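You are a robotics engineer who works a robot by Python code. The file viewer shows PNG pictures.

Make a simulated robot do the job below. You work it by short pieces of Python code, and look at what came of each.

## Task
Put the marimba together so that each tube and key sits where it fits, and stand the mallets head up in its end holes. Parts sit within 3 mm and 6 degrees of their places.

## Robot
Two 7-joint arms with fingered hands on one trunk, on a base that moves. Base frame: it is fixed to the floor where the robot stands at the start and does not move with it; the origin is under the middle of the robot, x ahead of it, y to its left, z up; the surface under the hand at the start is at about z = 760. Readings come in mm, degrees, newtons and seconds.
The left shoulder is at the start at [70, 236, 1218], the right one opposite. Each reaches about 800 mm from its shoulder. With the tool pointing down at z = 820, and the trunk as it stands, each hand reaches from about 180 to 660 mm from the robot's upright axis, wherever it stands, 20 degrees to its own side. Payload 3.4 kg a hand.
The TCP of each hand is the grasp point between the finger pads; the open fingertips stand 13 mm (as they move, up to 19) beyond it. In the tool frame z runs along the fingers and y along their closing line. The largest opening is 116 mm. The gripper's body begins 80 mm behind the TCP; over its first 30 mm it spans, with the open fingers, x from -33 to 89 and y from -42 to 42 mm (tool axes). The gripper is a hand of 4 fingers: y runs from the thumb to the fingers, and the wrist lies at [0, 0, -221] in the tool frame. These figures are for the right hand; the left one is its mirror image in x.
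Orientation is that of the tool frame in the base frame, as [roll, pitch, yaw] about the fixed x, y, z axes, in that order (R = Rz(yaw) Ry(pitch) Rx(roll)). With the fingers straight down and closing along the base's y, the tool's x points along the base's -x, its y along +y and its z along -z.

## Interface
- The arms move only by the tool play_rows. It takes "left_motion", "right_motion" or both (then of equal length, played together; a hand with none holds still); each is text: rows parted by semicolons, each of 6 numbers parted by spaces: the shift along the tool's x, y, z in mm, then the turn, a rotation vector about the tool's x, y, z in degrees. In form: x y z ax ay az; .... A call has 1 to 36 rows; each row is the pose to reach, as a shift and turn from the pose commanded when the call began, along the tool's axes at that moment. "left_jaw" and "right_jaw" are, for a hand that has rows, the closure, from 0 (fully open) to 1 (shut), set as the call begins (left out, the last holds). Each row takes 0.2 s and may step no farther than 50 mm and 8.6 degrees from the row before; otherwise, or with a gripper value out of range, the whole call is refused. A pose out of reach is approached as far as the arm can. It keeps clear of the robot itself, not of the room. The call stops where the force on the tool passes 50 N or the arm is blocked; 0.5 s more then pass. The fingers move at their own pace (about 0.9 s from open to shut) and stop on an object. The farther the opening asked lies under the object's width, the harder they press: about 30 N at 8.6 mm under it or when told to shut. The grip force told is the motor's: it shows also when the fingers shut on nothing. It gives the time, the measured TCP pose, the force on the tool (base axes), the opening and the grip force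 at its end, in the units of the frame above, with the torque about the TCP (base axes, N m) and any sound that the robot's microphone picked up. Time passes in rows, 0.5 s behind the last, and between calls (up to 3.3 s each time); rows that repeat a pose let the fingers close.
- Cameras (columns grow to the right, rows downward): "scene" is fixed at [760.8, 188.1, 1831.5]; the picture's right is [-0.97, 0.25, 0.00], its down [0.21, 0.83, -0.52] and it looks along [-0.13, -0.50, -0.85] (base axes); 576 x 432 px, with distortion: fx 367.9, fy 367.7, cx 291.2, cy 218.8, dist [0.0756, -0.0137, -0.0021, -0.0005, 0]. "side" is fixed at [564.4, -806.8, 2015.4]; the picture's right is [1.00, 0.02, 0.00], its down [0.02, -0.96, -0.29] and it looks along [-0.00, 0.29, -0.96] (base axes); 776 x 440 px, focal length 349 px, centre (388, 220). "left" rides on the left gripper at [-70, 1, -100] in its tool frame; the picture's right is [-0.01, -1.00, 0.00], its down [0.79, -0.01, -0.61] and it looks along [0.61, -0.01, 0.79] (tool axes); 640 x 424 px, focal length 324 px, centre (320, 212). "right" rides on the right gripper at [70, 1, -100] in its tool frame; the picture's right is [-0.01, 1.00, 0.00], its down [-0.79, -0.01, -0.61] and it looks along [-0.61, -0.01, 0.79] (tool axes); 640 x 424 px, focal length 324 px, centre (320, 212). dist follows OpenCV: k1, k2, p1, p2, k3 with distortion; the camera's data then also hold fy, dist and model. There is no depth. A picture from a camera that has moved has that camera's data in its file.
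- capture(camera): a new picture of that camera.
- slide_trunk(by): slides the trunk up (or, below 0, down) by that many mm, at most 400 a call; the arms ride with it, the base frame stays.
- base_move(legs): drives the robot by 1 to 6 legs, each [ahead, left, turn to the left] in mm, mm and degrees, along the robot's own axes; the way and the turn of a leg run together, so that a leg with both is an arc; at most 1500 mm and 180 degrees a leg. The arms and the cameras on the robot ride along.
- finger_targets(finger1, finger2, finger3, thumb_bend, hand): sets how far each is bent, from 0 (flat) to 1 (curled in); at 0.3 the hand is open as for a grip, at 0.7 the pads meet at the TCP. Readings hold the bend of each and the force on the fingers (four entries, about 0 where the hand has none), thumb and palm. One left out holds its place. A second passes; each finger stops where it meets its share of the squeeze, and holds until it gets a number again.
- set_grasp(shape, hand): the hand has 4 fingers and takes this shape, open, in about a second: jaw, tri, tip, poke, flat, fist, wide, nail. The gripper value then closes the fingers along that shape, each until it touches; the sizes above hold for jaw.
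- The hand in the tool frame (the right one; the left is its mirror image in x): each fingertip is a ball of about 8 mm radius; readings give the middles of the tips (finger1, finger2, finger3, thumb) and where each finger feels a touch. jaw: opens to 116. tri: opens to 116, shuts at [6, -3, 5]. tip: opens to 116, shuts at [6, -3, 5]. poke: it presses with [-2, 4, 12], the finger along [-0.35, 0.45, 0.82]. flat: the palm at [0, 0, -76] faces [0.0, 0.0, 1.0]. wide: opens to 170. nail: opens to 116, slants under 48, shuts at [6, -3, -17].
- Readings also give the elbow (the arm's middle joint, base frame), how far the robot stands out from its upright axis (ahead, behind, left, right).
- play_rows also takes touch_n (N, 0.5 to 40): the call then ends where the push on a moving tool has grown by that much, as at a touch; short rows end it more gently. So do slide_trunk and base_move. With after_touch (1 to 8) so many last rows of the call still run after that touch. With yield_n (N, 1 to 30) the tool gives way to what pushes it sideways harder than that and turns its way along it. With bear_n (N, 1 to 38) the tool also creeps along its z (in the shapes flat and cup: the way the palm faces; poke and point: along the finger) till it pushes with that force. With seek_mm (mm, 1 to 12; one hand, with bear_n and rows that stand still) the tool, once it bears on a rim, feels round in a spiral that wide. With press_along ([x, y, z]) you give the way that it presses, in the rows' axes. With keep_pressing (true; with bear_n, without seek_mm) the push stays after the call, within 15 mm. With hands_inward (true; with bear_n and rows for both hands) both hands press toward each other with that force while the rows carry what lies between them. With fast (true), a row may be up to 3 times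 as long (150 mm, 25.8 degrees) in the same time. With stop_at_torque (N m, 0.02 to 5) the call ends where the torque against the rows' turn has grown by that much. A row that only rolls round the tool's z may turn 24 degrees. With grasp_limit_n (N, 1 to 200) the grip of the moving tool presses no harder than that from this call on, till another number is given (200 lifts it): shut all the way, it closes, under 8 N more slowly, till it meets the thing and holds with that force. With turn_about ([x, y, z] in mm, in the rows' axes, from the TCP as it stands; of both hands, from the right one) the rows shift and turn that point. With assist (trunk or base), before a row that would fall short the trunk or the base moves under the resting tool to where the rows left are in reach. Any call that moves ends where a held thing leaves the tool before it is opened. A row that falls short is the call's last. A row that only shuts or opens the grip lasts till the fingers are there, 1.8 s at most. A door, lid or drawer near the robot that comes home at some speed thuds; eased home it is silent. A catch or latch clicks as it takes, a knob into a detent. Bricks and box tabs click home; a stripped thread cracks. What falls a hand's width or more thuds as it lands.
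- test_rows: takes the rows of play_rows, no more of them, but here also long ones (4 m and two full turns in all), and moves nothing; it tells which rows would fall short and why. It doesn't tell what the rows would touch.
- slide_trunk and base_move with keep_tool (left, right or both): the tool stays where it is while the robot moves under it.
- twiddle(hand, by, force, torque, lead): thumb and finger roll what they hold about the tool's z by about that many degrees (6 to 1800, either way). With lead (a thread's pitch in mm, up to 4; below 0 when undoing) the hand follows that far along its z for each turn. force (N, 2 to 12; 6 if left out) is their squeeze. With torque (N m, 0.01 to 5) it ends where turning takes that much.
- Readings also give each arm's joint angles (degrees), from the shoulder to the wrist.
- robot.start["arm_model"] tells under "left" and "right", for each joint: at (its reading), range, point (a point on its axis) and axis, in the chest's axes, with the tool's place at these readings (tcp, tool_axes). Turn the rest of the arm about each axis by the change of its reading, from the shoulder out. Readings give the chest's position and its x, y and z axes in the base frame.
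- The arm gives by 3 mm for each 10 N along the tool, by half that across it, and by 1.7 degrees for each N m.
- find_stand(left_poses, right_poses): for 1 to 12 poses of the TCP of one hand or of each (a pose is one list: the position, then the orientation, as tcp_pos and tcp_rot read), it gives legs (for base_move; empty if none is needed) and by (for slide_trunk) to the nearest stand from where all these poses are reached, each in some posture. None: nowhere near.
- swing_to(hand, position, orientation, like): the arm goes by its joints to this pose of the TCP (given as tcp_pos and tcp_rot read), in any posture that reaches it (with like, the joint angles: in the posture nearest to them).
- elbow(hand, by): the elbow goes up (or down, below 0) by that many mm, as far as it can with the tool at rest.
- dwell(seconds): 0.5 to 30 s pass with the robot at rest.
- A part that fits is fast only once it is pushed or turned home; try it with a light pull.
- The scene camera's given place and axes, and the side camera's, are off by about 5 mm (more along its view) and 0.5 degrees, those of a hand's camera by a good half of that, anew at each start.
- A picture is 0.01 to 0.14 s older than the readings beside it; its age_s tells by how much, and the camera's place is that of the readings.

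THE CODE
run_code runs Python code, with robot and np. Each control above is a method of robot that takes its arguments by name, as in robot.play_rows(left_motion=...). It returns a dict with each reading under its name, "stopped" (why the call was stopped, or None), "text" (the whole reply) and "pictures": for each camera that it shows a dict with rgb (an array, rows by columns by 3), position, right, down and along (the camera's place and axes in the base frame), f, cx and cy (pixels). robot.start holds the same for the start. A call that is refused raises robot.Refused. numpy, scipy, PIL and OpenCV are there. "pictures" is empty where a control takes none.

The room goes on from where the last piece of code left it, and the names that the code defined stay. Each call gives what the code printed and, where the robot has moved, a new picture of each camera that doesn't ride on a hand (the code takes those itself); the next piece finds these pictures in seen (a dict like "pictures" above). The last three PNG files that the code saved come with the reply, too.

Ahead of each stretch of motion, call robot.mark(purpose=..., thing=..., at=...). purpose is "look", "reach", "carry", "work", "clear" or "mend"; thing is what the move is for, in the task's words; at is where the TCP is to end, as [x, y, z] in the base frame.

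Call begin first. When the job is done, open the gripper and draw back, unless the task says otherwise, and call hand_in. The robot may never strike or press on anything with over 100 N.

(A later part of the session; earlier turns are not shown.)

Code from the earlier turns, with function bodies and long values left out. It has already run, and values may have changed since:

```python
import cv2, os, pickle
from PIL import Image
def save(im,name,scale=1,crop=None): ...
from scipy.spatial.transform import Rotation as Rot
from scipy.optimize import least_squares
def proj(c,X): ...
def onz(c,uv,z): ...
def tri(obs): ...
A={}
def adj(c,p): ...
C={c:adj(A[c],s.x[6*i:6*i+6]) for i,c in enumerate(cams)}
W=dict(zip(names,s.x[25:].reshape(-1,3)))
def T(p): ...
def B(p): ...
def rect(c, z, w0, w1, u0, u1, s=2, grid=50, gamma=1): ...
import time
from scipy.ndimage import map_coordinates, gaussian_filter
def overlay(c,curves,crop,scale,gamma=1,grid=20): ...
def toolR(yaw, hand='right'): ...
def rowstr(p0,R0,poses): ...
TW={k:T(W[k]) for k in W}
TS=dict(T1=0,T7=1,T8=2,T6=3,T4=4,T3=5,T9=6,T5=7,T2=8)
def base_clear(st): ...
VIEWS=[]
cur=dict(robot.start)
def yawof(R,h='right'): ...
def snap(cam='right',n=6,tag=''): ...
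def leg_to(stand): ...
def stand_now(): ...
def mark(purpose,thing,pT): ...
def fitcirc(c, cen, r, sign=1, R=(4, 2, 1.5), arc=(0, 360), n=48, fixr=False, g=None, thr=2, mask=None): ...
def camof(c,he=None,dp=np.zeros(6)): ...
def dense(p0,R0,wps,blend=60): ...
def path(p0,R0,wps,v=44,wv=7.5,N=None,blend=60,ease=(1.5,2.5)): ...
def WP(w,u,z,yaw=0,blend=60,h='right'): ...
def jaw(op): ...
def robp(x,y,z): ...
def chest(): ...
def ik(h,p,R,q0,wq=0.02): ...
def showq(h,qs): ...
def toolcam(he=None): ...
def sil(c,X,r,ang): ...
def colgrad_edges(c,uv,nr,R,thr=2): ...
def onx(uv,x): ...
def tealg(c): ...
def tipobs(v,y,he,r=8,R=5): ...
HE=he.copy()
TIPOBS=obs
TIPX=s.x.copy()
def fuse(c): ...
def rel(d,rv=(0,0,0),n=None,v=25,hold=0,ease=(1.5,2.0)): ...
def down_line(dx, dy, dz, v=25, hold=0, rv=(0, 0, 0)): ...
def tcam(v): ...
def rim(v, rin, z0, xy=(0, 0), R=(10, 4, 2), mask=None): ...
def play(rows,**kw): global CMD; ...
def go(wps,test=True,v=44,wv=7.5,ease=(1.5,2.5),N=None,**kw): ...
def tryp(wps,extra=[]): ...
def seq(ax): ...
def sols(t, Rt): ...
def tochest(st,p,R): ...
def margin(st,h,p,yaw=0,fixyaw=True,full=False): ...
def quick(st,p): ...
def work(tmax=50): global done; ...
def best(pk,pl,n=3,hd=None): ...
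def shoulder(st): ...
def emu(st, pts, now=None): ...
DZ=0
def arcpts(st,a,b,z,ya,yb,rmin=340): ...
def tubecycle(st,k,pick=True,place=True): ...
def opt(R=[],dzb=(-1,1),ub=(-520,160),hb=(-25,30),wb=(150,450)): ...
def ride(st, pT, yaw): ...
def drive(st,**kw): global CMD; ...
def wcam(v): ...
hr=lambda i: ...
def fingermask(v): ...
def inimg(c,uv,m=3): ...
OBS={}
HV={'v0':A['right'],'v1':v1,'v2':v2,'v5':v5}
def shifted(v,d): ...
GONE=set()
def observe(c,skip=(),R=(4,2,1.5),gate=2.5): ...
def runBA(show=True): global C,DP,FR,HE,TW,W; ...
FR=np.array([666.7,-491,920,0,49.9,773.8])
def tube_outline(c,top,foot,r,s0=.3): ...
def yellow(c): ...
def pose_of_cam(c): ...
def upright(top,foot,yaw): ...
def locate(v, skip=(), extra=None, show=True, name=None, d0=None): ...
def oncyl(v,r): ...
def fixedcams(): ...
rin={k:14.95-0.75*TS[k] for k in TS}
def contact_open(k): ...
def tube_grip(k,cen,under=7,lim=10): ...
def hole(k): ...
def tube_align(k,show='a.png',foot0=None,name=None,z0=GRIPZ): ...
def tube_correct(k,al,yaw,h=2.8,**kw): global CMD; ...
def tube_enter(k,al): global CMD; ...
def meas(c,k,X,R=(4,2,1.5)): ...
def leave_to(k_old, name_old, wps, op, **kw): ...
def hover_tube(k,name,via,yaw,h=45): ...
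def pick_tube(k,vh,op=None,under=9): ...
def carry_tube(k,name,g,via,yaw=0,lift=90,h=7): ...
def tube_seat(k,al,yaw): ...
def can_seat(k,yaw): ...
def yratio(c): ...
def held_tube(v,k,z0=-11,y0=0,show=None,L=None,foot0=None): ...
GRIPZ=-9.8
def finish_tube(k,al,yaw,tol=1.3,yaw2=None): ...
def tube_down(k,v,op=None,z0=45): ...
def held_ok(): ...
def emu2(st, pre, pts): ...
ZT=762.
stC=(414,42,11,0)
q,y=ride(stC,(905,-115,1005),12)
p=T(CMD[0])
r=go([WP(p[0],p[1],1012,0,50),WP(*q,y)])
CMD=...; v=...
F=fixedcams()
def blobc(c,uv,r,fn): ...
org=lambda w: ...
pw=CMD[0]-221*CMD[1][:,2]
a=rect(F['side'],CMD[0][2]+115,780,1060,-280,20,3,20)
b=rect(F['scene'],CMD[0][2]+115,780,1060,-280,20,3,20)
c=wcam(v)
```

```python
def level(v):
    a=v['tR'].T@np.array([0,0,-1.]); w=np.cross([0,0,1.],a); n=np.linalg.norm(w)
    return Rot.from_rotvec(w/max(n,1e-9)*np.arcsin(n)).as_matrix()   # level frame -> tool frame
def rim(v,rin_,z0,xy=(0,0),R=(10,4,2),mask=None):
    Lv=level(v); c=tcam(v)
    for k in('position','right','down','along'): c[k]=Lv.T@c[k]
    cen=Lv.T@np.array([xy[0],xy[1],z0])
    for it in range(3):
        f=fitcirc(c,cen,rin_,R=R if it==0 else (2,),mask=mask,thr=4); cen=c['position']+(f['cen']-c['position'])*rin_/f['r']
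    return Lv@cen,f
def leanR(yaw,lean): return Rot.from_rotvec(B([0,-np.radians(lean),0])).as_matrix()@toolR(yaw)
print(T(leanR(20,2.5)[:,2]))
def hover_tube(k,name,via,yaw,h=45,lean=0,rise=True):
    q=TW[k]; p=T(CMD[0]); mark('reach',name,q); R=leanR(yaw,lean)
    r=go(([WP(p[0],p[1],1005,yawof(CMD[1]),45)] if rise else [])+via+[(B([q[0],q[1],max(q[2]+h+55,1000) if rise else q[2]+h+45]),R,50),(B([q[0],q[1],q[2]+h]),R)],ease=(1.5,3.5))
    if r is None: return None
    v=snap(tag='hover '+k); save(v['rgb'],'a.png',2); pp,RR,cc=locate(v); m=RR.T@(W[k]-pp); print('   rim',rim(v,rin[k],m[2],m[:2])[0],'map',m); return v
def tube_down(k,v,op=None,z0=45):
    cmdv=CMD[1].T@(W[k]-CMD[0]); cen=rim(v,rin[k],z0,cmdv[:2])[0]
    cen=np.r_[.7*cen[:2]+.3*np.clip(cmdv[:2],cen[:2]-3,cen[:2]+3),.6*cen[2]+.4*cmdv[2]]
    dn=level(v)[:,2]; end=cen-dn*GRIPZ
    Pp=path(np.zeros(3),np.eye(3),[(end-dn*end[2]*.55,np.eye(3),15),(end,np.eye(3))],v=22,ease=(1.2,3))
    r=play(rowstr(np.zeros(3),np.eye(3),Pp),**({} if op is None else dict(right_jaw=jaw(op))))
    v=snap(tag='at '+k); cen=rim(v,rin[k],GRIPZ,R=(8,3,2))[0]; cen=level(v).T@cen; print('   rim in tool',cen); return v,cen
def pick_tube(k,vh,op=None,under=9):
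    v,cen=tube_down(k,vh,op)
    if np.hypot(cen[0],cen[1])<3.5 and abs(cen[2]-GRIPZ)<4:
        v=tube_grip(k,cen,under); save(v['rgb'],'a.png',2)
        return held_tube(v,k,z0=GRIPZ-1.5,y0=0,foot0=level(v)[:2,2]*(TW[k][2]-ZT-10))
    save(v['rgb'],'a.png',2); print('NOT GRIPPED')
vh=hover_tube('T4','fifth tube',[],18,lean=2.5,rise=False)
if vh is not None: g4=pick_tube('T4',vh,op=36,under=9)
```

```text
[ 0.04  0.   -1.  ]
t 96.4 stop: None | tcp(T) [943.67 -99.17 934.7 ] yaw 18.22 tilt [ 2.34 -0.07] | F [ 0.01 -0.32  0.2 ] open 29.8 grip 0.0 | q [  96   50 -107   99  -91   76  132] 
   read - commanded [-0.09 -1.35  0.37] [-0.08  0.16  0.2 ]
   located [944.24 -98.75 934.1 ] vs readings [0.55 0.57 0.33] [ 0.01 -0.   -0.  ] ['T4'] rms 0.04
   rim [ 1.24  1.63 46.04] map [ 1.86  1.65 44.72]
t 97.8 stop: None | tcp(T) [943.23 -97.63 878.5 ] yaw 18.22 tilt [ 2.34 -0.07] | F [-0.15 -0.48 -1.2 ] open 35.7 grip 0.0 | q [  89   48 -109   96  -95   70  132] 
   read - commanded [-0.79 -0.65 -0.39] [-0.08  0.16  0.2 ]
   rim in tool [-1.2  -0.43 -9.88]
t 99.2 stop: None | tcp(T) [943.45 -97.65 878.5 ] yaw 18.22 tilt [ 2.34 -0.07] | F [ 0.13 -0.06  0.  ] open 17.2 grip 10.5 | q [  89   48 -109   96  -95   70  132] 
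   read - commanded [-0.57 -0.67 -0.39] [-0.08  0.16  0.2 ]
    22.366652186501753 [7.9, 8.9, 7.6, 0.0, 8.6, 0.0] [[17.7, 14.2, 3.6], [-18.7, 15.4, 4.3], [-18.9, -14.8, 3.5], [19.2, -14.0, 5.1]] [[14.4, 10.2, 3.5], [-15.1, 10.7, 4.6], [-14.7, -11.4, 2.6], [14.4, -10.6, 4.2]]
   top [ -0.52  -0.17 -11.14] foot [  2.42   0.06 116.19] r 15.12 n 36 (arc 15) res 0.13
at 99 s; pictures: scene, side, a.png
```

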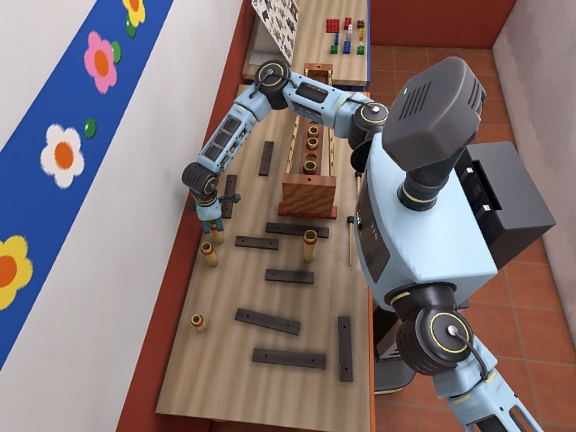

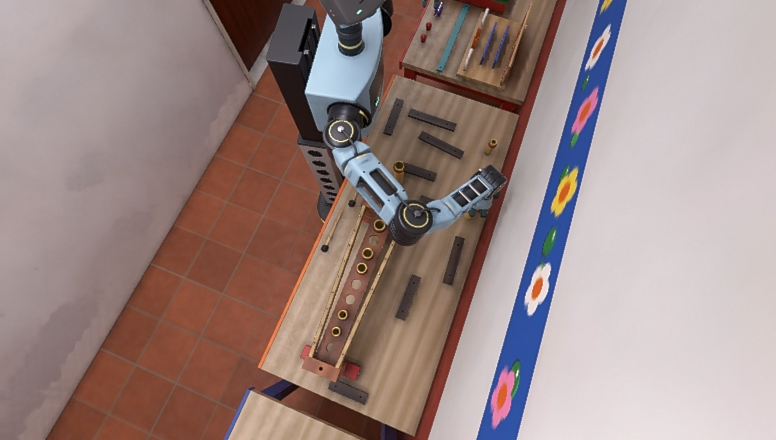

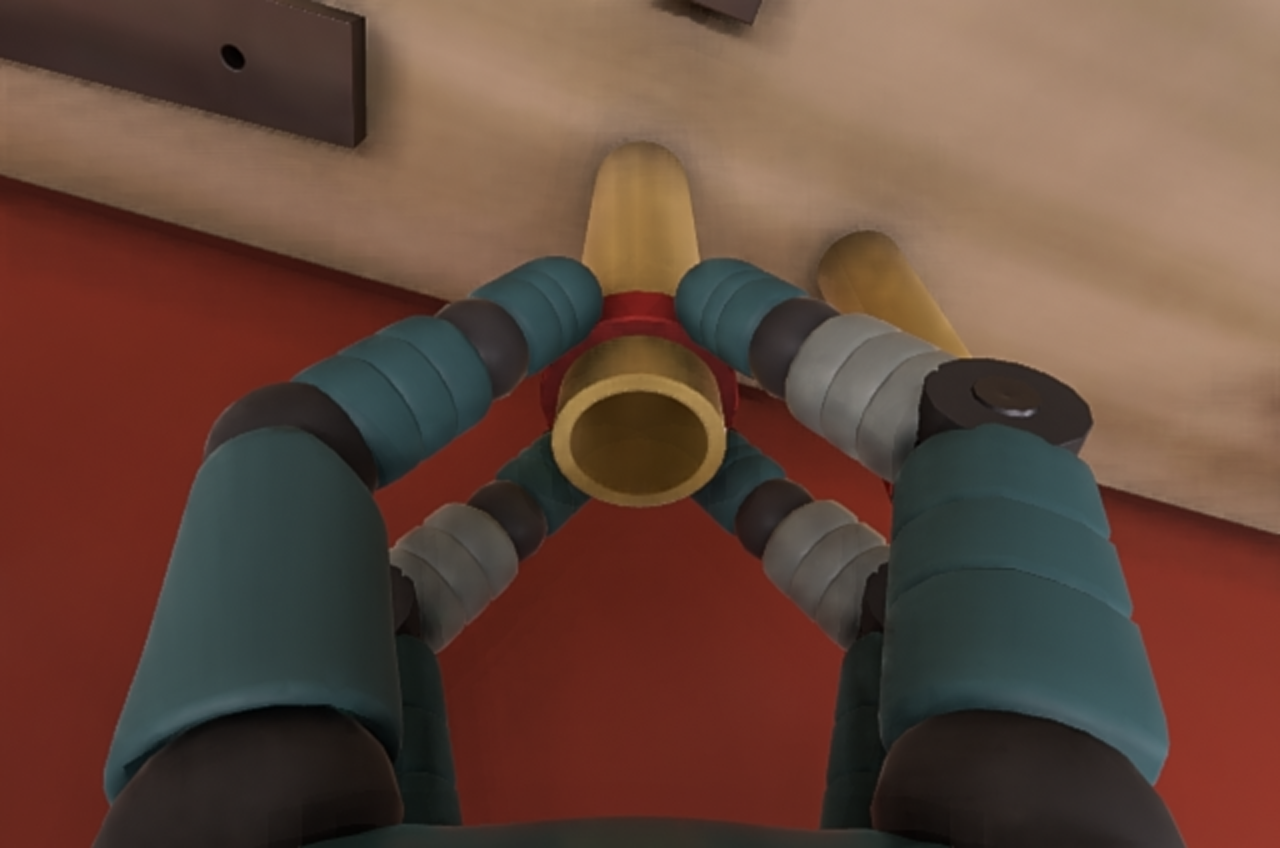

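```python
def carry_wps(k,g,via,yaw=0,lift=90,h=7,back=(0,0)):
    top,foot,rt=g; p=T(CMD[0]); Rt=upright(top,foot,yaw); pt=hole(k)+[0,0,h]-Rt@foot; h_=T(pt); zc=992+foot[2]
    wps=[(B([p[0]+back[0],p[1]+back[1],p[2]+lift]),CMD[1],60)]+[WP(a[0],a[1],zc if len(a)<5 else a[4],a[2],a[3]) for a in via]+[(B([h_[0],h_[1],zc]),Rt,35),(pt,Rt)]
    return wps,[(B([h_[0],h_[1],z]),Rt) for z in (980,933,1005)]
def carry_tube(k,name,g,via,yaw=0,lift=90,h=7,back=(0,0)):
    wps,ex=carry_wps(k,g,via,yaw,lift,h,back); t=tryp(wps,ex); print('   ',t)
    if 'every row' not in t[1]: return None
    mark('carry',name,T(ex[1][0]))
    r=go(wps,ease=(1.5,4))
    if r is None: return None
    al=tube_align(k,foot0=g[1][:2],z0=g[0][2]); print('   ',cur['right_finger forces'],T(cur['right_elbow'])); return al
al=carry_tube('T4','fifth tube',g4,[(830,-380,5,100)],0,lift=130,back=(-15,-10))
```

```text
(21, 'every row is in reach')
t 104.3 stop: None | tcp(T) [ 664.15 -492.42 1039.6 ] yaw -0.08 tilt [1.4 0.2] | F [-0.32 -0.01 -1.  ] open 17.1 grip 10.0 | q [ 92 142 -81 121 -86  98  80] 
   read - commanded [-0.9  -0.4  -2.79] [ 0.31 -0.08 -0.07]
   top [ -0.41  -0.48 -11.37] foot [  0.56   0.23 115.96] r 15.30 n 35 (arc 15) res 0.09
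   located [ 665.58 -492.17 1040.31] vs readings [1.12 0.21 0.33] [-0.02  0.    0.05] ['KG1', 'H2', 'H6', 'H9'] rms 0.06
   foot - hole [2.42 0.54 5.19] top - hole [  0.42  -0.52 132.5 ]
    [9.2, 9.9, 9.7, 0.0, 9.5, 0.0] [ 367.9  -412.15 1213.5 ]
at 104 s; pictures: scene, side, a.png
```

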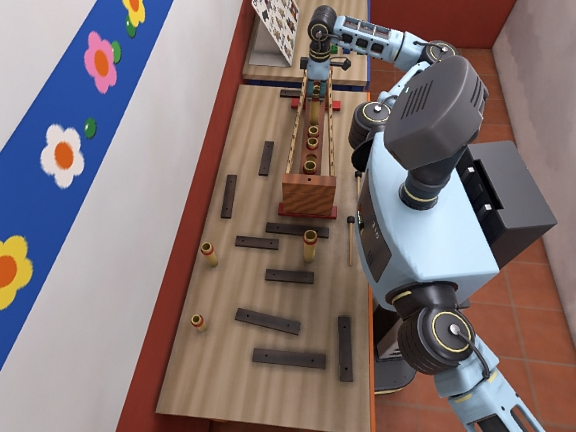

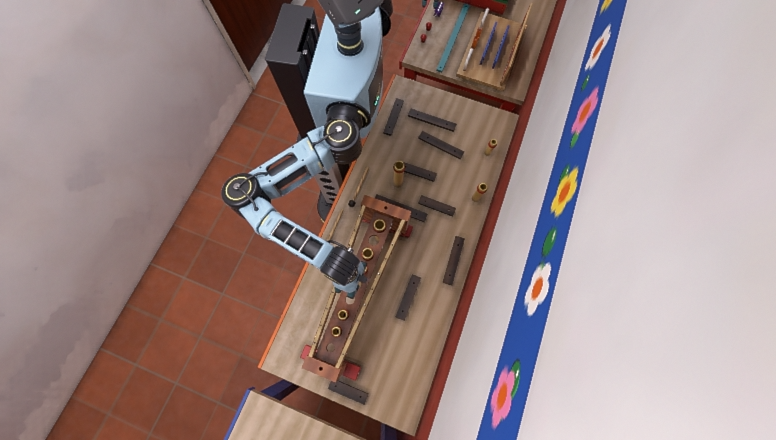

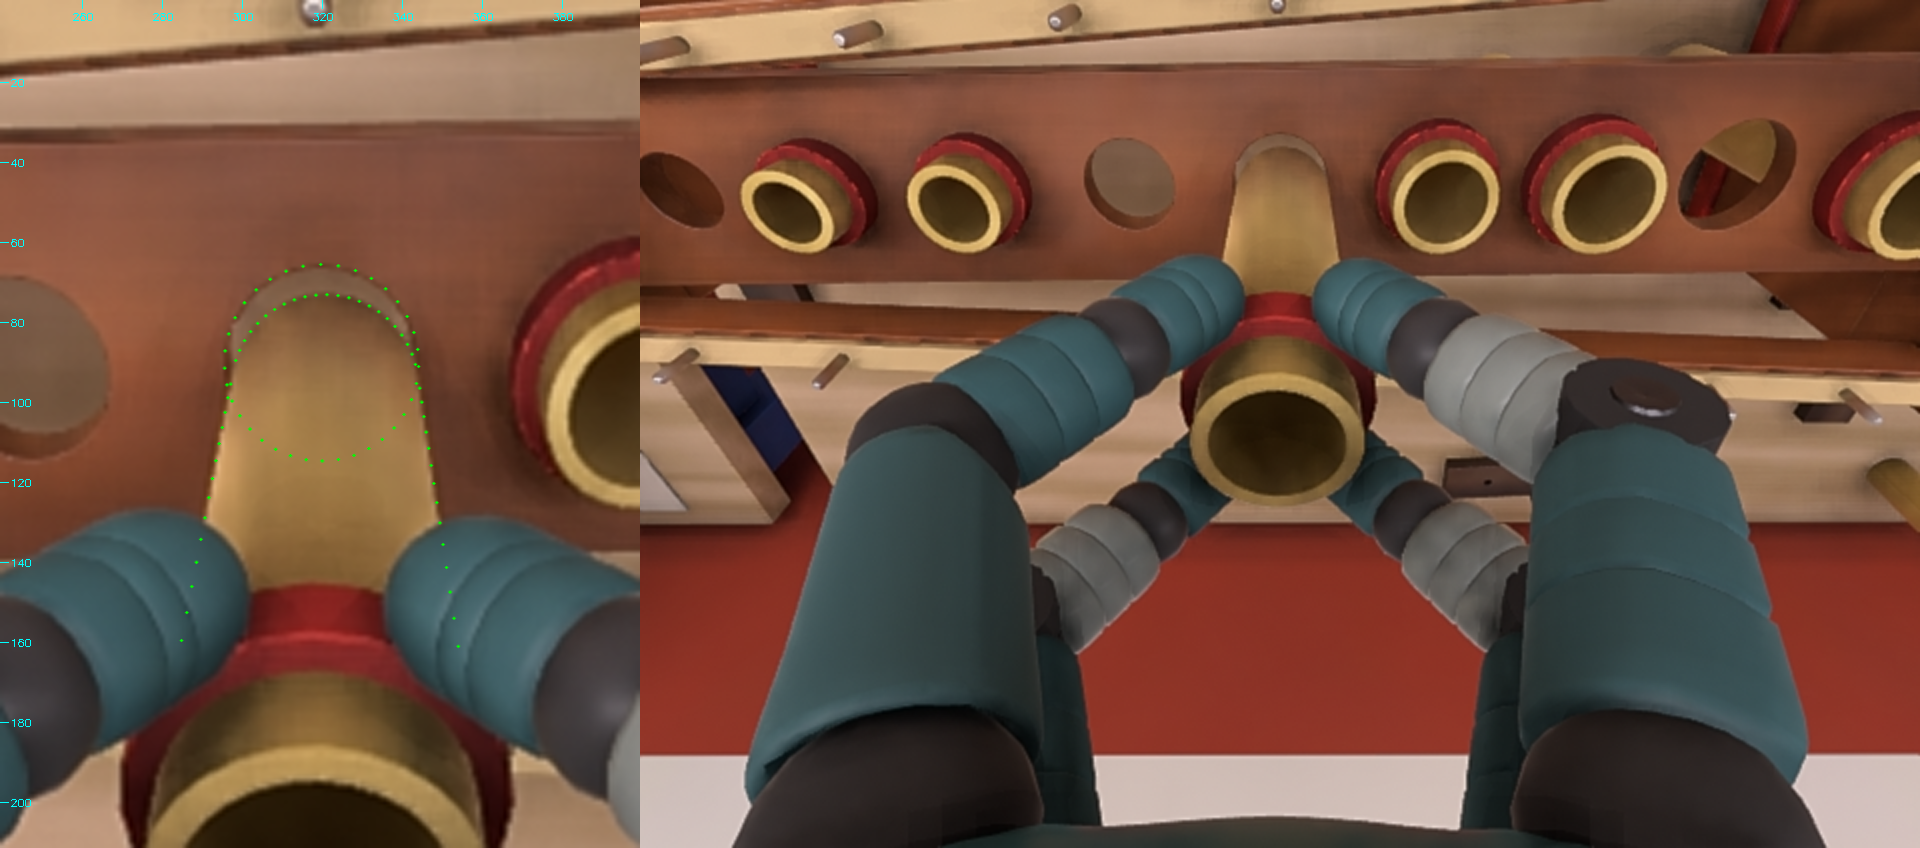

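```python
al,ok=finish_tube('T4',al,0)
```

```text
t 105.4 stop: None | tcp(T) [ 665.76 -492.16 1038.6 ] yaw -0.08 tilt [ 0.4 -0.4] | F [-0.98  0.07  0.7 ] open 17.3 grip 10.0 | q [ 91 142 -82 121 -86  98  81] 
   read - commanded [ 0.77 -0.41  0.66] [-0.08  0.04 -0.09]
   top [ -1.13  -0.18 -10.75] foot [  0.32   0.04 116.58] r 15.32 n 35 (arc 15) res 0.11
   located [ 665.49 -492.7  1037.88] vs readings [ 0.31 -0.75 -0.49] [-0.02 -0.    0.04] ['KG1', 'H2', 'H6', 'H9'] rms 0.04
   foot - hole [ 0.58 -1.37  2.13] top - hole [  1.25  -0.63 129.46]
STILL OFF
at 105 s; pictures: scene, side, a.png
```

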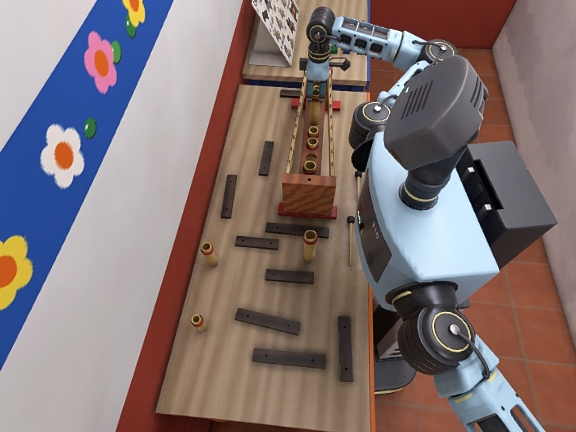

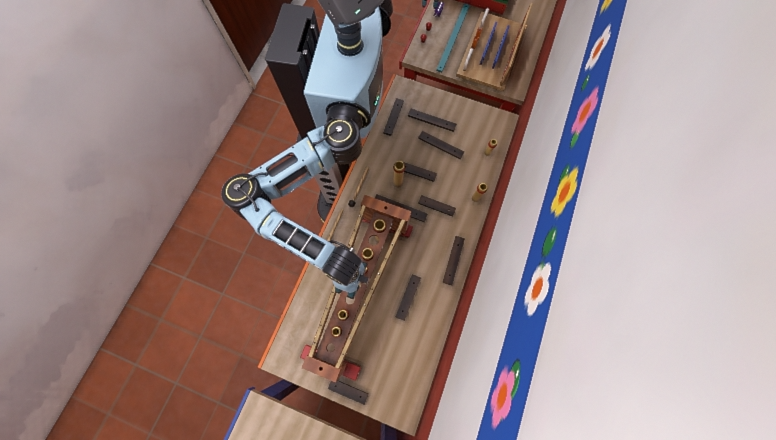

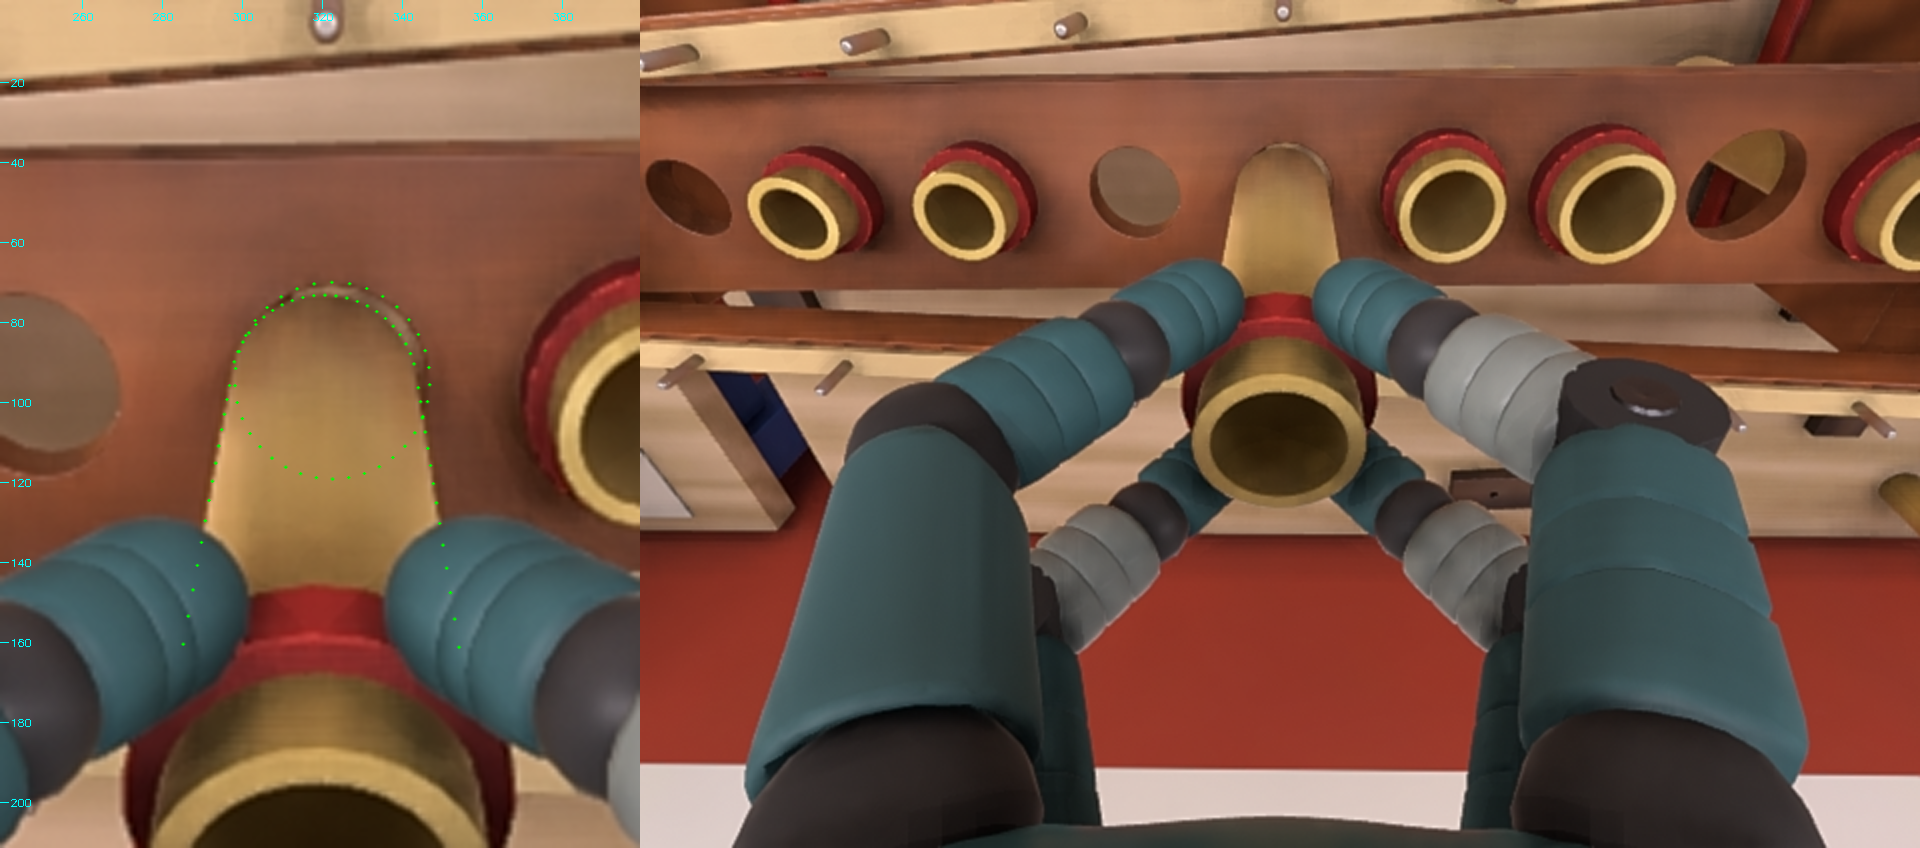

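```python
def tube_enter(k,al,gain=.85):
    global CMD
    CMD=[al['p'],al['R']]; d=-gain*B([al['e'][0],al['e'][1],0]); h=al['e'][2]
    r=play(rowstr(CMD[0],CMD[1],[(CMD[0]+d+[0,0,-z],CMD[1]) for z in (h*.25,h+.5,h+4.5,h+9)]),touch_n=2.5)
    v=snap(tag=k+' entering'); top=rim(v,rin[k],al['top'][2],al['top'][:2],R=(6,3,2))[0]; print('   top in tool',top,'was',al['top'])
    return (not r['stopped']) and abs(top[2]-al['top'][2])<2,v
al,ok=finish_tube('T4',al,0,tol=1.7)
```

```text
(6, 'every row is in reach')
t 106.8 stop: None | tcp(T) [ 663.65 -489.83 1026.6 ] yaw -0.08 tilt [ 0.5 -0.4] | F [ 0.56  0.52 -0.8 ] open 17.3 grip 9.7 | q [ 91 143 -84 122 -87  96  80] 
   read - commanded [-1.35  1.71 -0.16] [ 0.03 -0.14 -0.04]
   top in tool [ -0.41  -0.12 -11.37] was [ -1.13  -0.18 -10.75]
t 109.1 stop: None | tcp(T) [ 663.24 -491.36  935.  ] yaw -0.08 tilt [ 0.7 -0.3] | F [3.93 0.88 1.4 ] open 16.5 grip 9.7 | q [  93  143 -101  121  -97   82   80] 
   read - commanded [-1.06  0.64  0.03] [-0.2  -0.04 -0.09]
   no map points seen
   seated: top [ -0.53   0.02 -11.44] [-1.79  0.41 27.64]
at 109 s; pictures: scene, side, b.png, c.png
```

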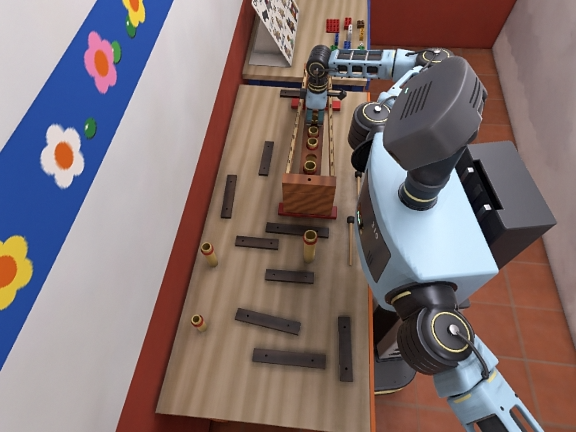

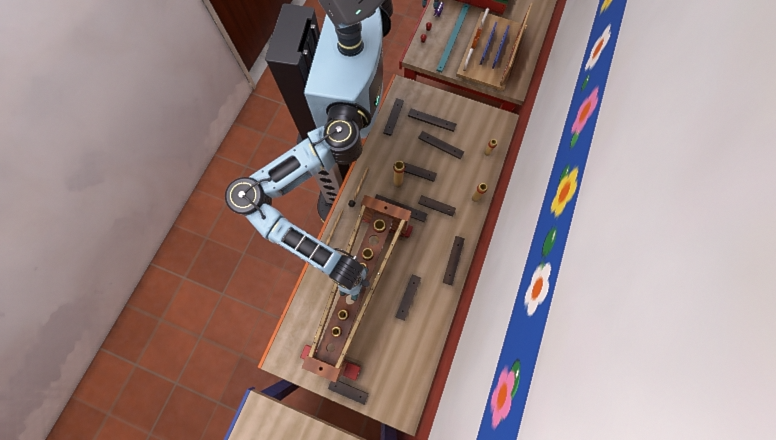

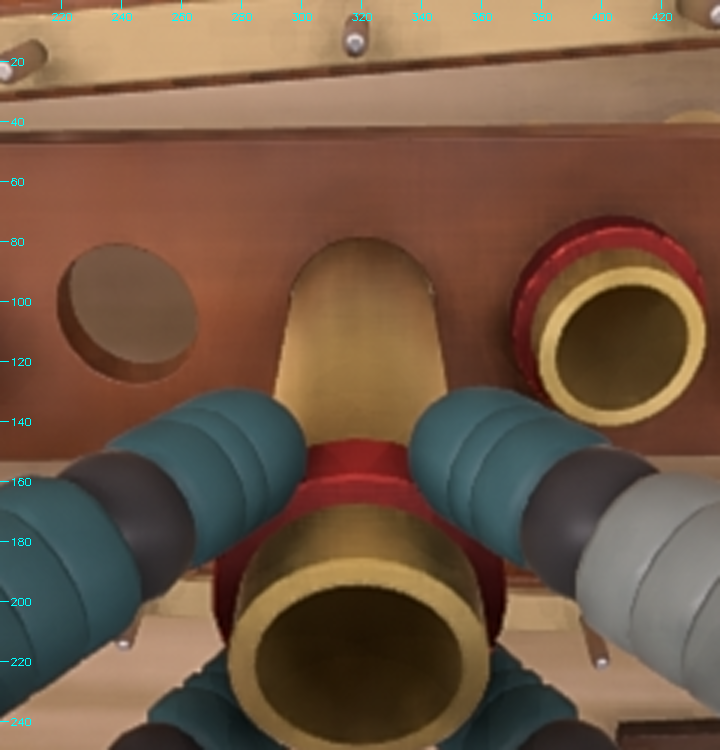

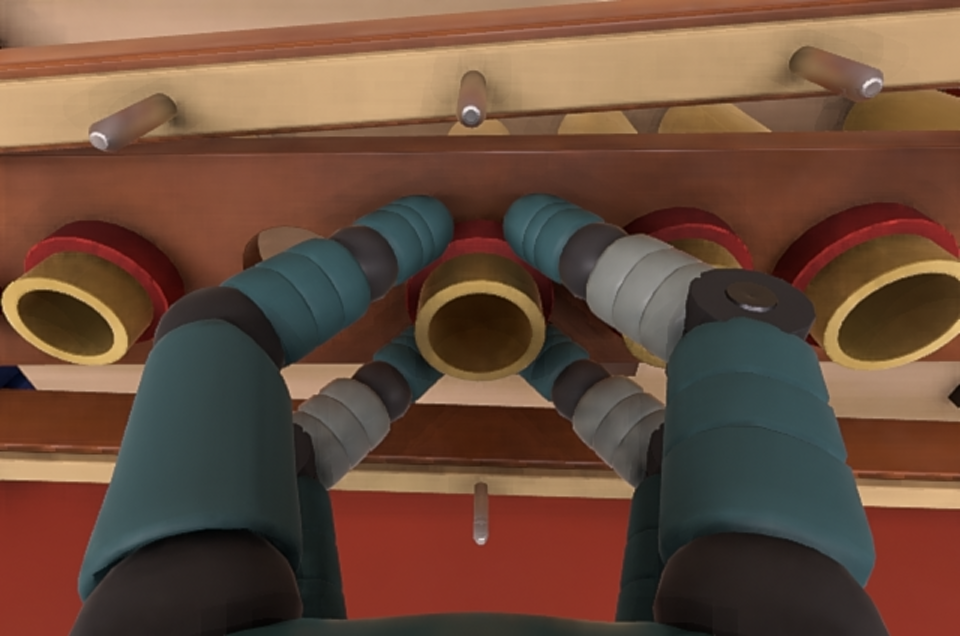

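```python
v=leave_to('T4','fifth tube',None,30)
vh=hover_tube('T3','sixth tube',[WP(830,-330,1020,10,120)],22,lean=2.5)
if vh is not None: g3=pick_tube('T3',vh,op=35,under=9)
```

```text
t 110.0 stop: None | tcp(T) [ 661.38 -491.81  937.3 ] yaw -0.08 tilt [ 0.7 -0.2] | F [ 0.96 -0.29 -0.2 ] open 31.6 grip 0.1 | q [  93  143 -101  121  -97   82   80] 
   read - commanded [-2.92  0.19  1.33] [-0.1  -0.04 -0.09]
   no map points seen
   released: top - hole [-0.62 -0.07 22.49]
t 115.0 stop: None | tcp(T) [946.89 -18.02 926.6 ] yaw 21.82 tilt [ 2.6  -0.04] | F [0.38 0.13 0.9 ] open 31.1 grip 0.1 | q [ 82  37 -92  91 -99  83 134] 
   read - commanded [-1.37  0.14  1.67] [-0.03 -0.1  -0.2 ]
   located [947.21 -17.9  927.49] vs readings [0.46 0.11 1.03] [0.01 0.   0.03] ['T2', 'T3'] rms 0.06
   rim [ 0.73  0.11 48.44] map [ 1.11  0.09 47.56]
t 116.3 stop: None | tcp(T) [947.19 -18.87 868.4 ] yaw 21.82 tilt [ 2.6  -0.04] | F [ 0.22 -0.03 -0.1 ] open 34.3 grip 0.1 | q [  77   35  -94   87 -103   77  133] 
   read - commanded [-2.   -0.59  0.32] [-0.03 -0.1  -0.2 ]
   rim in tool [ -1.16   0.33 -10.52]
t 117.6 stop: None | tcp(T) [947.32 -18.93 868.3 ] yaw 21.82 tilt [ 2.6  -0.04] | F [-0.37  1.04  0.3 ] open 16.6 grip 9.6 | q [  77   35  -94   87 -103   77  133] 
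   read - commanded [-1.88 -0.65  0.22] [-0.03 -0.1  -0.2 ]
    20.224991373359913 [8.5, 8.3, 8.6, 0.0, 7.5, 0.0] [[19.4, 12.3, 4.1], [-19.0, 13.4, 4.1], [-19.1, -14.1, 4.0], [19.1, -13.0, 3.0]] [[14.8, 8.8, 3.8], [-14.9, 8.6, 3.9], [-15.2, -9.8, 2.3], [14.6, -10.3, 3.0]]
   top [ -0.12  -0.52 -12.38] foot [  2.96   0.97 105.55] r 14.37 n 35 (arc 15) res 0.08
at 118 s; pictures: scene, side, a.png
```

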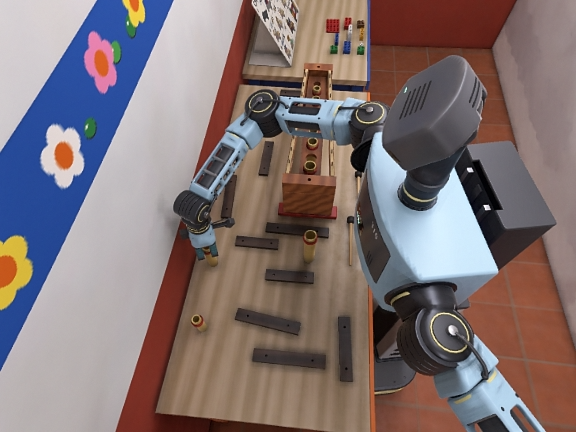

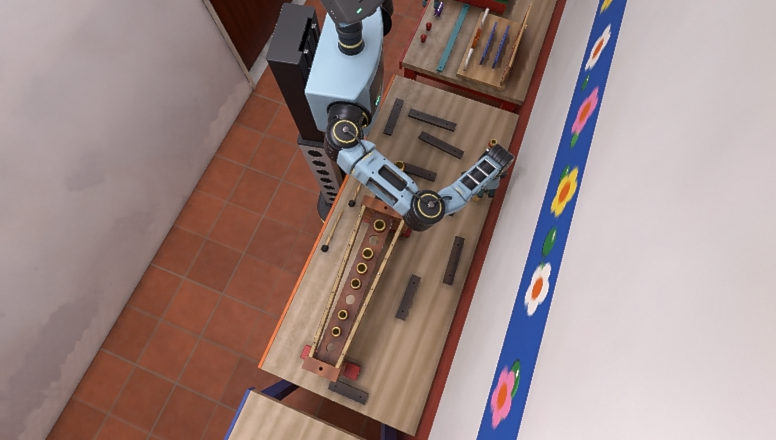

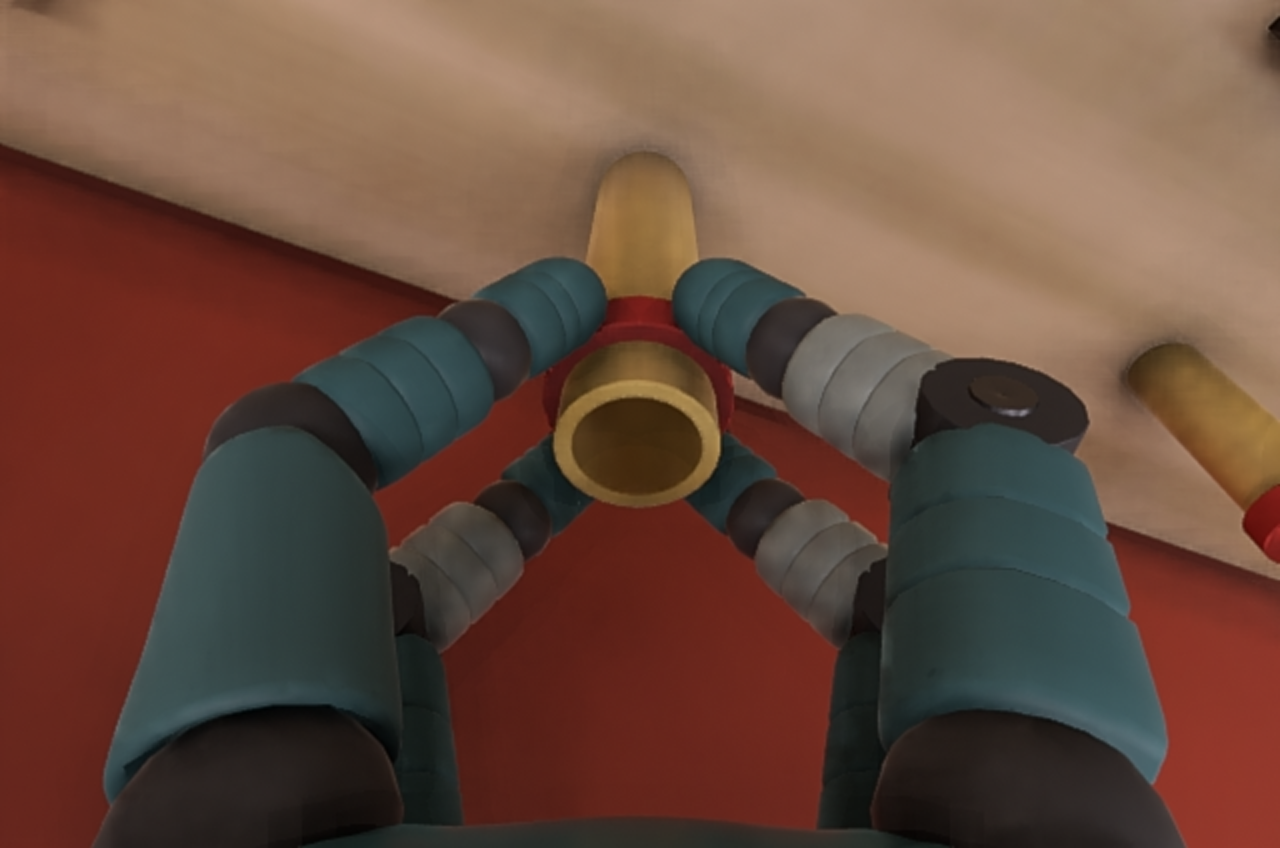

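```python
PIN=np.array([132.,5.6,967.,0,0])   # spacing at slot 1, step, top height, offsets w,u
def pinpos(fr,pin):
    o={}; a=np.radians(fr[3])
    for i in range(9):
        for nm,sg in(('N',-1),('F',1)):
            dw=sg*(pin[0]-pin[1]*i)/2+pin[3]; du=(4-i)*fr[4]+pin[4]
            o['P%s%d'%(nm,i+1)]=B([fr[0]+dw-a*du,fr[1]+du+a*dw,pin[2]])
    return o
def pinmeas(c,X,R=4):
    uv=proj(c,X); d=(X-c['position'])@c['along']
    if d<30: return None
    r=1.6*c['f']/d+1.0; m=int(r+R+3)
    if not inimg(c,uv,r+1): return None
    a=np.pad(c['rgb'].astype(float),((40,40),(40,40),(0,0)),mode='edge'); x0,y0=int(uv[0])-m,int(uv[1])-m
    w=a[y0+40:y0+41+2*m,x0+40:x0+41+2*m]; g=gaussian_filter(w[...,2]-.55*w[...,0],.5)
    yy,xx=np.mgrid[y0:y0+2*m+1,x0:x0+2*m+1]
    gs=gaussian_filter(g,r*.45)*(np.hypot(xx-uv[0],yy-uv[1])<R+1); k=np.unravel_index(gs.argmax(),gs.shape); n=np.array([xx[k],yy[k]],float)
    for it in range(4):
        dd=np.hypot(xx-n[0],yy-n[1]); ring=g[(dd>r+.5)&(dd<r+2)]; bg=np.percentile(ring,75); pk=g[dd<r].max()
        if pk-bg<14 or w[...,2][dd<r].max()<125: return None
        wt=np.clip((g-bg)/(pk-bg)-.2,0,.4)*(dd<r+.5); n=np.array([(wt*xx).sum(),(wt*yy).sum()])/wt.sum()
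    return n
PV=[]
for v in VIEWS:
    if v['cam']=='right' and any(s_ in v['tag'] for s_ in('over hole','seated')): PV.append(v)
PV=[PV[i] for i in range(len(PV))]
print([v['tag'] for v in PV])
GS=set(GONE)
ims=[]
for vn in ['v12','v13','v15','v14']:
    c=C[vn]; pp_=pinpos(FR,PIN); ms=[pinmeas(c,X,5) for X in pp_.values()]
    a=overlay(c,[np.array(list(pp_.values()))],(0,0,640,260),1.5,grid=0)
    for m in ms:
        if m is not None: cv2.circle(a,(int((m[0]+.5)*1.5),int((m[1]+.5)*1.5)),7,(0,255,255),1)
    ims.append(a)
Image.fromarray(np.vstack([np.hstack(ims[:2]),np.hstack(ims[2:])])).save('a.png')
```

```text
['T1 over hole', 'T1 high over hole', 'T1 just over hole', 'T1 just over hole', 'T1 seated', 'T8 over hole', 'T8 over hole', 'T8 over hole', 'T8 seated', 'T9 over hole', 'T9 seated', 'T6 over hole', 'T6 over hole', 'T6 over hole', 'T6 seated', 'T5 over hole', 'T5 over hole', 'T5 seated', 'T4 over hole', 'T4 over hole', 'T4 seated']
at 118 s; pictures: a.png
```

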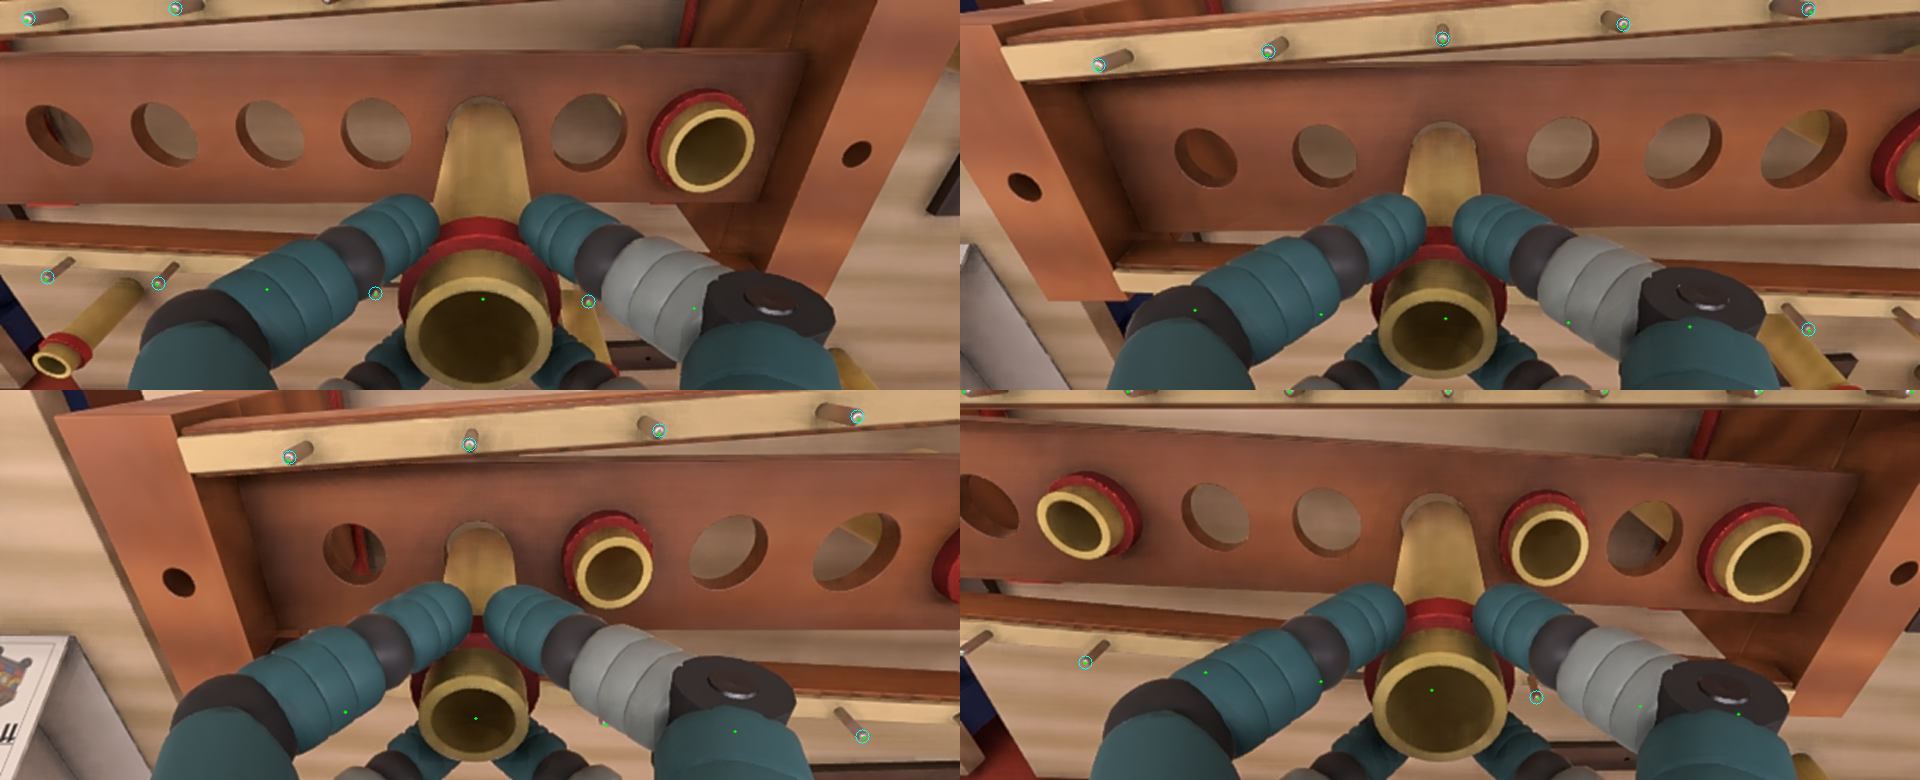

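```python
_meas2=meas
def meas(c,k,X,R=(4,2,1.5)):
    if k[0]=='P':
        try: return pinmeas(c,X,R[0])
        except Exception: return None
    return _meas2(c,k,X,R)
W.update(pinpos(FR,PIN))
def runBA(show=True):
    global W,HE,C,DP,TW,FR,PIN
    fixed=['scene','side','left']; hv=[k for k in HV if OBS.get(k)]
    cnt={}
    for vn in fixed+hv:
        for k in OBS[vn]: cnt[k]=cnt.get(k,0)+1
    free=[k for k in W if k[0] not in 'HP' and k in cnt and (cnt[k]>1 or k[0]=='K')]
    base={}
    for k in hv:
        p2,R2,Rm=fuse(HV[k]); base[k]=dict(HV[k],tp=(HV[k]['tp']+p2)/2,tR=Rm)
    nf=18+6+3+6*len(hv)
    def unpack(x):
        cams={cn:adj(A[cn],x[6*i:6*i+6]) for i,cn in enumerate(fixed)}; he=x[18:24]
        for i,k in enumerate(hv): cams[k]=camof(base[k],he,x[27+6*i:33+6*i])
        fr=x[nf:nf+6]; pin=x[nf+6:nf+11]; pts=dict(zip(free,x[nf+11:].reshape(-1,3))); pts.update(pinpos(fr,pin))
        for i in range(9): pts['H%d'%(i+1)]=B([fr[0]+np.radians(fr[3])*-(4-i)*fr[4],fr[1]+(4-i)*fr[4],fr[2]])
        return cams,pts,he,fr,pin
    def f(x,det=False):
        cams,pts,he,fr,pin=unpack(x); r=[]; dd={}
        for vn in fixed+hv:
            ks=[k for k in OBS[vn] if k in pts]
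            e=proj(cams[vn],np.array([pts[k] for k in ks]))-np.array([OBS[vn][k] for k in ks]); dd[vn]=dict(zip(ks,e))
            r.append((e/np.array([[.6 if k[0]=='M' else .35 if k[0]=='P' else .2] for k in ks])).ravel())
        if det: return dd
        r.append([(pts[k][2]-fr[5])/.2 for k in free if k[0]=='K'])
        for i,s_ in enumerate([1,1,.55]): r+=[x[6*i:6*i+3]/(5*s_),x[6*i+3:6*i+6]/(.4*s_)]
        r+=[he[:3]/2.5,he[3:]/.25,(x[24:27]-TIPX[6:9])/.5,pin[3:]/.5]
        tc=toolcam(he)
        for i,(X,ang,e,nr) in enumerate(TIPOBS):
            r.append(((proj(tc,sil(tc,X+[0,np.sign(X[1])*x[25+i//4],0],x[24],ang[::3]))-e[::3])*nr[::3]).sum(1)/1.5)
        for i in range(len(hv)): r+=[x[27+6*i:30+6*i]/.9,x[30+6*i:33+6*i]/.09]
        return np.concatenate([np.ravel(a) for a in r])
    x0=np.r_[np.zeros(18),HE,TIPX[6:9],np.concatenate([DP.get(k,np.zeros(6)) for k in hv]),FR,PIN,np.array([W[k] for k in free]).ravel()]
    s=least_squares(f,x0,loss='soft_l1',f_scale=2,x_scale='jac',max_nfev=15)
    cams,pts,HE,FR,PIN=unpack(s.x); W.update(pts); TW={k:T(W[k]) for k in W}; C.update(cams); DP={k:s.x[27+6*i:33+6*i] for i,k in enumerate(hv)}
    print('cost',s.cost,'HE',HE,'frame',FR,'pins',PIN)
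    if show:
        for vn,d in f(s.x,True).items(): print(vn,len(d),'rms %.2f'%np.sqrt(np.mean(np.array(list(d.values()))**2)),T(DP[vn][:3]) if vn in DP else '',{k:e for k,e in d.items() if np.hypot(*e)>.7})
for vn in ['v5','v6','v10','v12','v13','v14','v15']:
    for k in W:
        if k[0]=='P':
            m=meas(C[vn],k,W[k],(4,))
            if m is not None and np.hypot(*(m-proj(C[vn],W[k])))<4: OBS[vn][k]=m
n=0
for v in VIEWS:
    if v['cam']=='right' and v['tag'] in('T8 seated','T9 seated','T6 seated','T5 seated','T4 over hole'):
        n+=1; G0=set(GONE); GONE=set(k for k in G0 if k[0]=='T')|{'H1'}
        locate(v,skip=['H%d'%(TS[v['tag'][:2]]+1)],name='w%d'%n,show=False); GONE=G0
t0=time.time(); runBA(); print(time.time()-t0)
```

```text
cost 99.3294291590872 HE [ 1.01  0.29  2.29  0.14 -0.24  0.09] frame [ 665.25 -492.12  919.43    0.04   49.97  771.99] pins [131.95   5.52 966.31  -0.19   0.1 ]
scene 38 rms 0.18  {'KI1': array([-0.15,  0.82])}
side 37 rms 0.13  {}
left 2 rms 0.09  {}
v0 18 rms 0.13 [-0.4  -0.12  0.1 ] {}
v1 8 rms 0.06 [-0.38 -0.22 -0.03] {}
v2 1 rms 0.04 [-0.36 -1.09 -0.81] {}
v5 20 rms 0.17 [0.52 0.22 0.09] {'PF3': array([0.66, 0.26])}
v6 13 rms 0.14 [0.13 0.32 0.22] {}
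v11 3 rms 0.02 [0.51 0.01 0.35] {}
v10 6 rms 0.29 [0.01 0.71 0.07] {'PF3': array([-0.03,  0.95])}
v12 15 rms 0.12 [0.05 0.32 0.06] {}
v13 13 rms 0.16 [ 0.21  0.55 -0.49] {}
v14 9 rms 0.20 [-0.53 -0.84  0.13] {}
v15 10 rms 0.13 [0.13 0.1  0.16] {}
v16 4 rms 0.05 [-0.29 -0.12  0.19] {}
w1 4 rms 0.32 [ 0.23  0.31 -0.14] {'PN3': array([-0.16,  0.71])}
w2 3 rms 0.20 [ 0.34 -0.54 -0.24] {}
w3 6 rms 0.23 [ 0.38 -0.69 -0.79] {'PF6': array([0.42, 0.57])}
w4 3 rms 0.07 [ 0.78 -0.16  0.02] {}
w5 10 rms 0.17 [1.04 0.23 0.52] {}
w6 11 rms 0.13 [ 0.21 -0.71 -0.3 ] {}
8.12436819076538
at 118 s; pictures: none, as the robot has not moved
```

```python
GONE.add('H5')
al=carry_tube('T3','sixth tube',g3,[(830,-400,5,120)],0,lift=130,back=(-20,-15))
```

```text
(23, 'every row is in reach')
t 123.3 stop: None | tcp(T) [ 663.48 -541.84 1030.5 ] yaw -0.08 tilt [ 1.6 -0.9] | F [ 0.22 -0.03  0.6 ] open 16.5 grip 9.7 | q [ 84 141 -81 111 -84  91  72] 
   read - commanded [-2.01 -0.11 -1.52] [-0.18 -0.1  -0.1 ]
   top [ -0.36  -0.86 -12.25] foot [  1.53   0.36 105.68] r 14.53 n 34 (arc 15) res 0.10
   located [ 663.31 -541.73 1031.1 ] vs readings [ 0.33 -0.05  0.62] [0.07 0.06 0.1 ] ['H9', 'PF2', 'PF3', 'PN5', 'PN6', 'PN7', 'PN8', 'PF9'] rms 0.13
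   foot - hole [-0.76 -0.84  6.  ] top - hole [ -1.94  -0.32 123.94]
    [9.3, 8.9, 10.0, 0.1, 8.5, 0.0] [ 376.35 -419.11 1235.6 ]
at 123 s; pictures: scene, side, a.png
```

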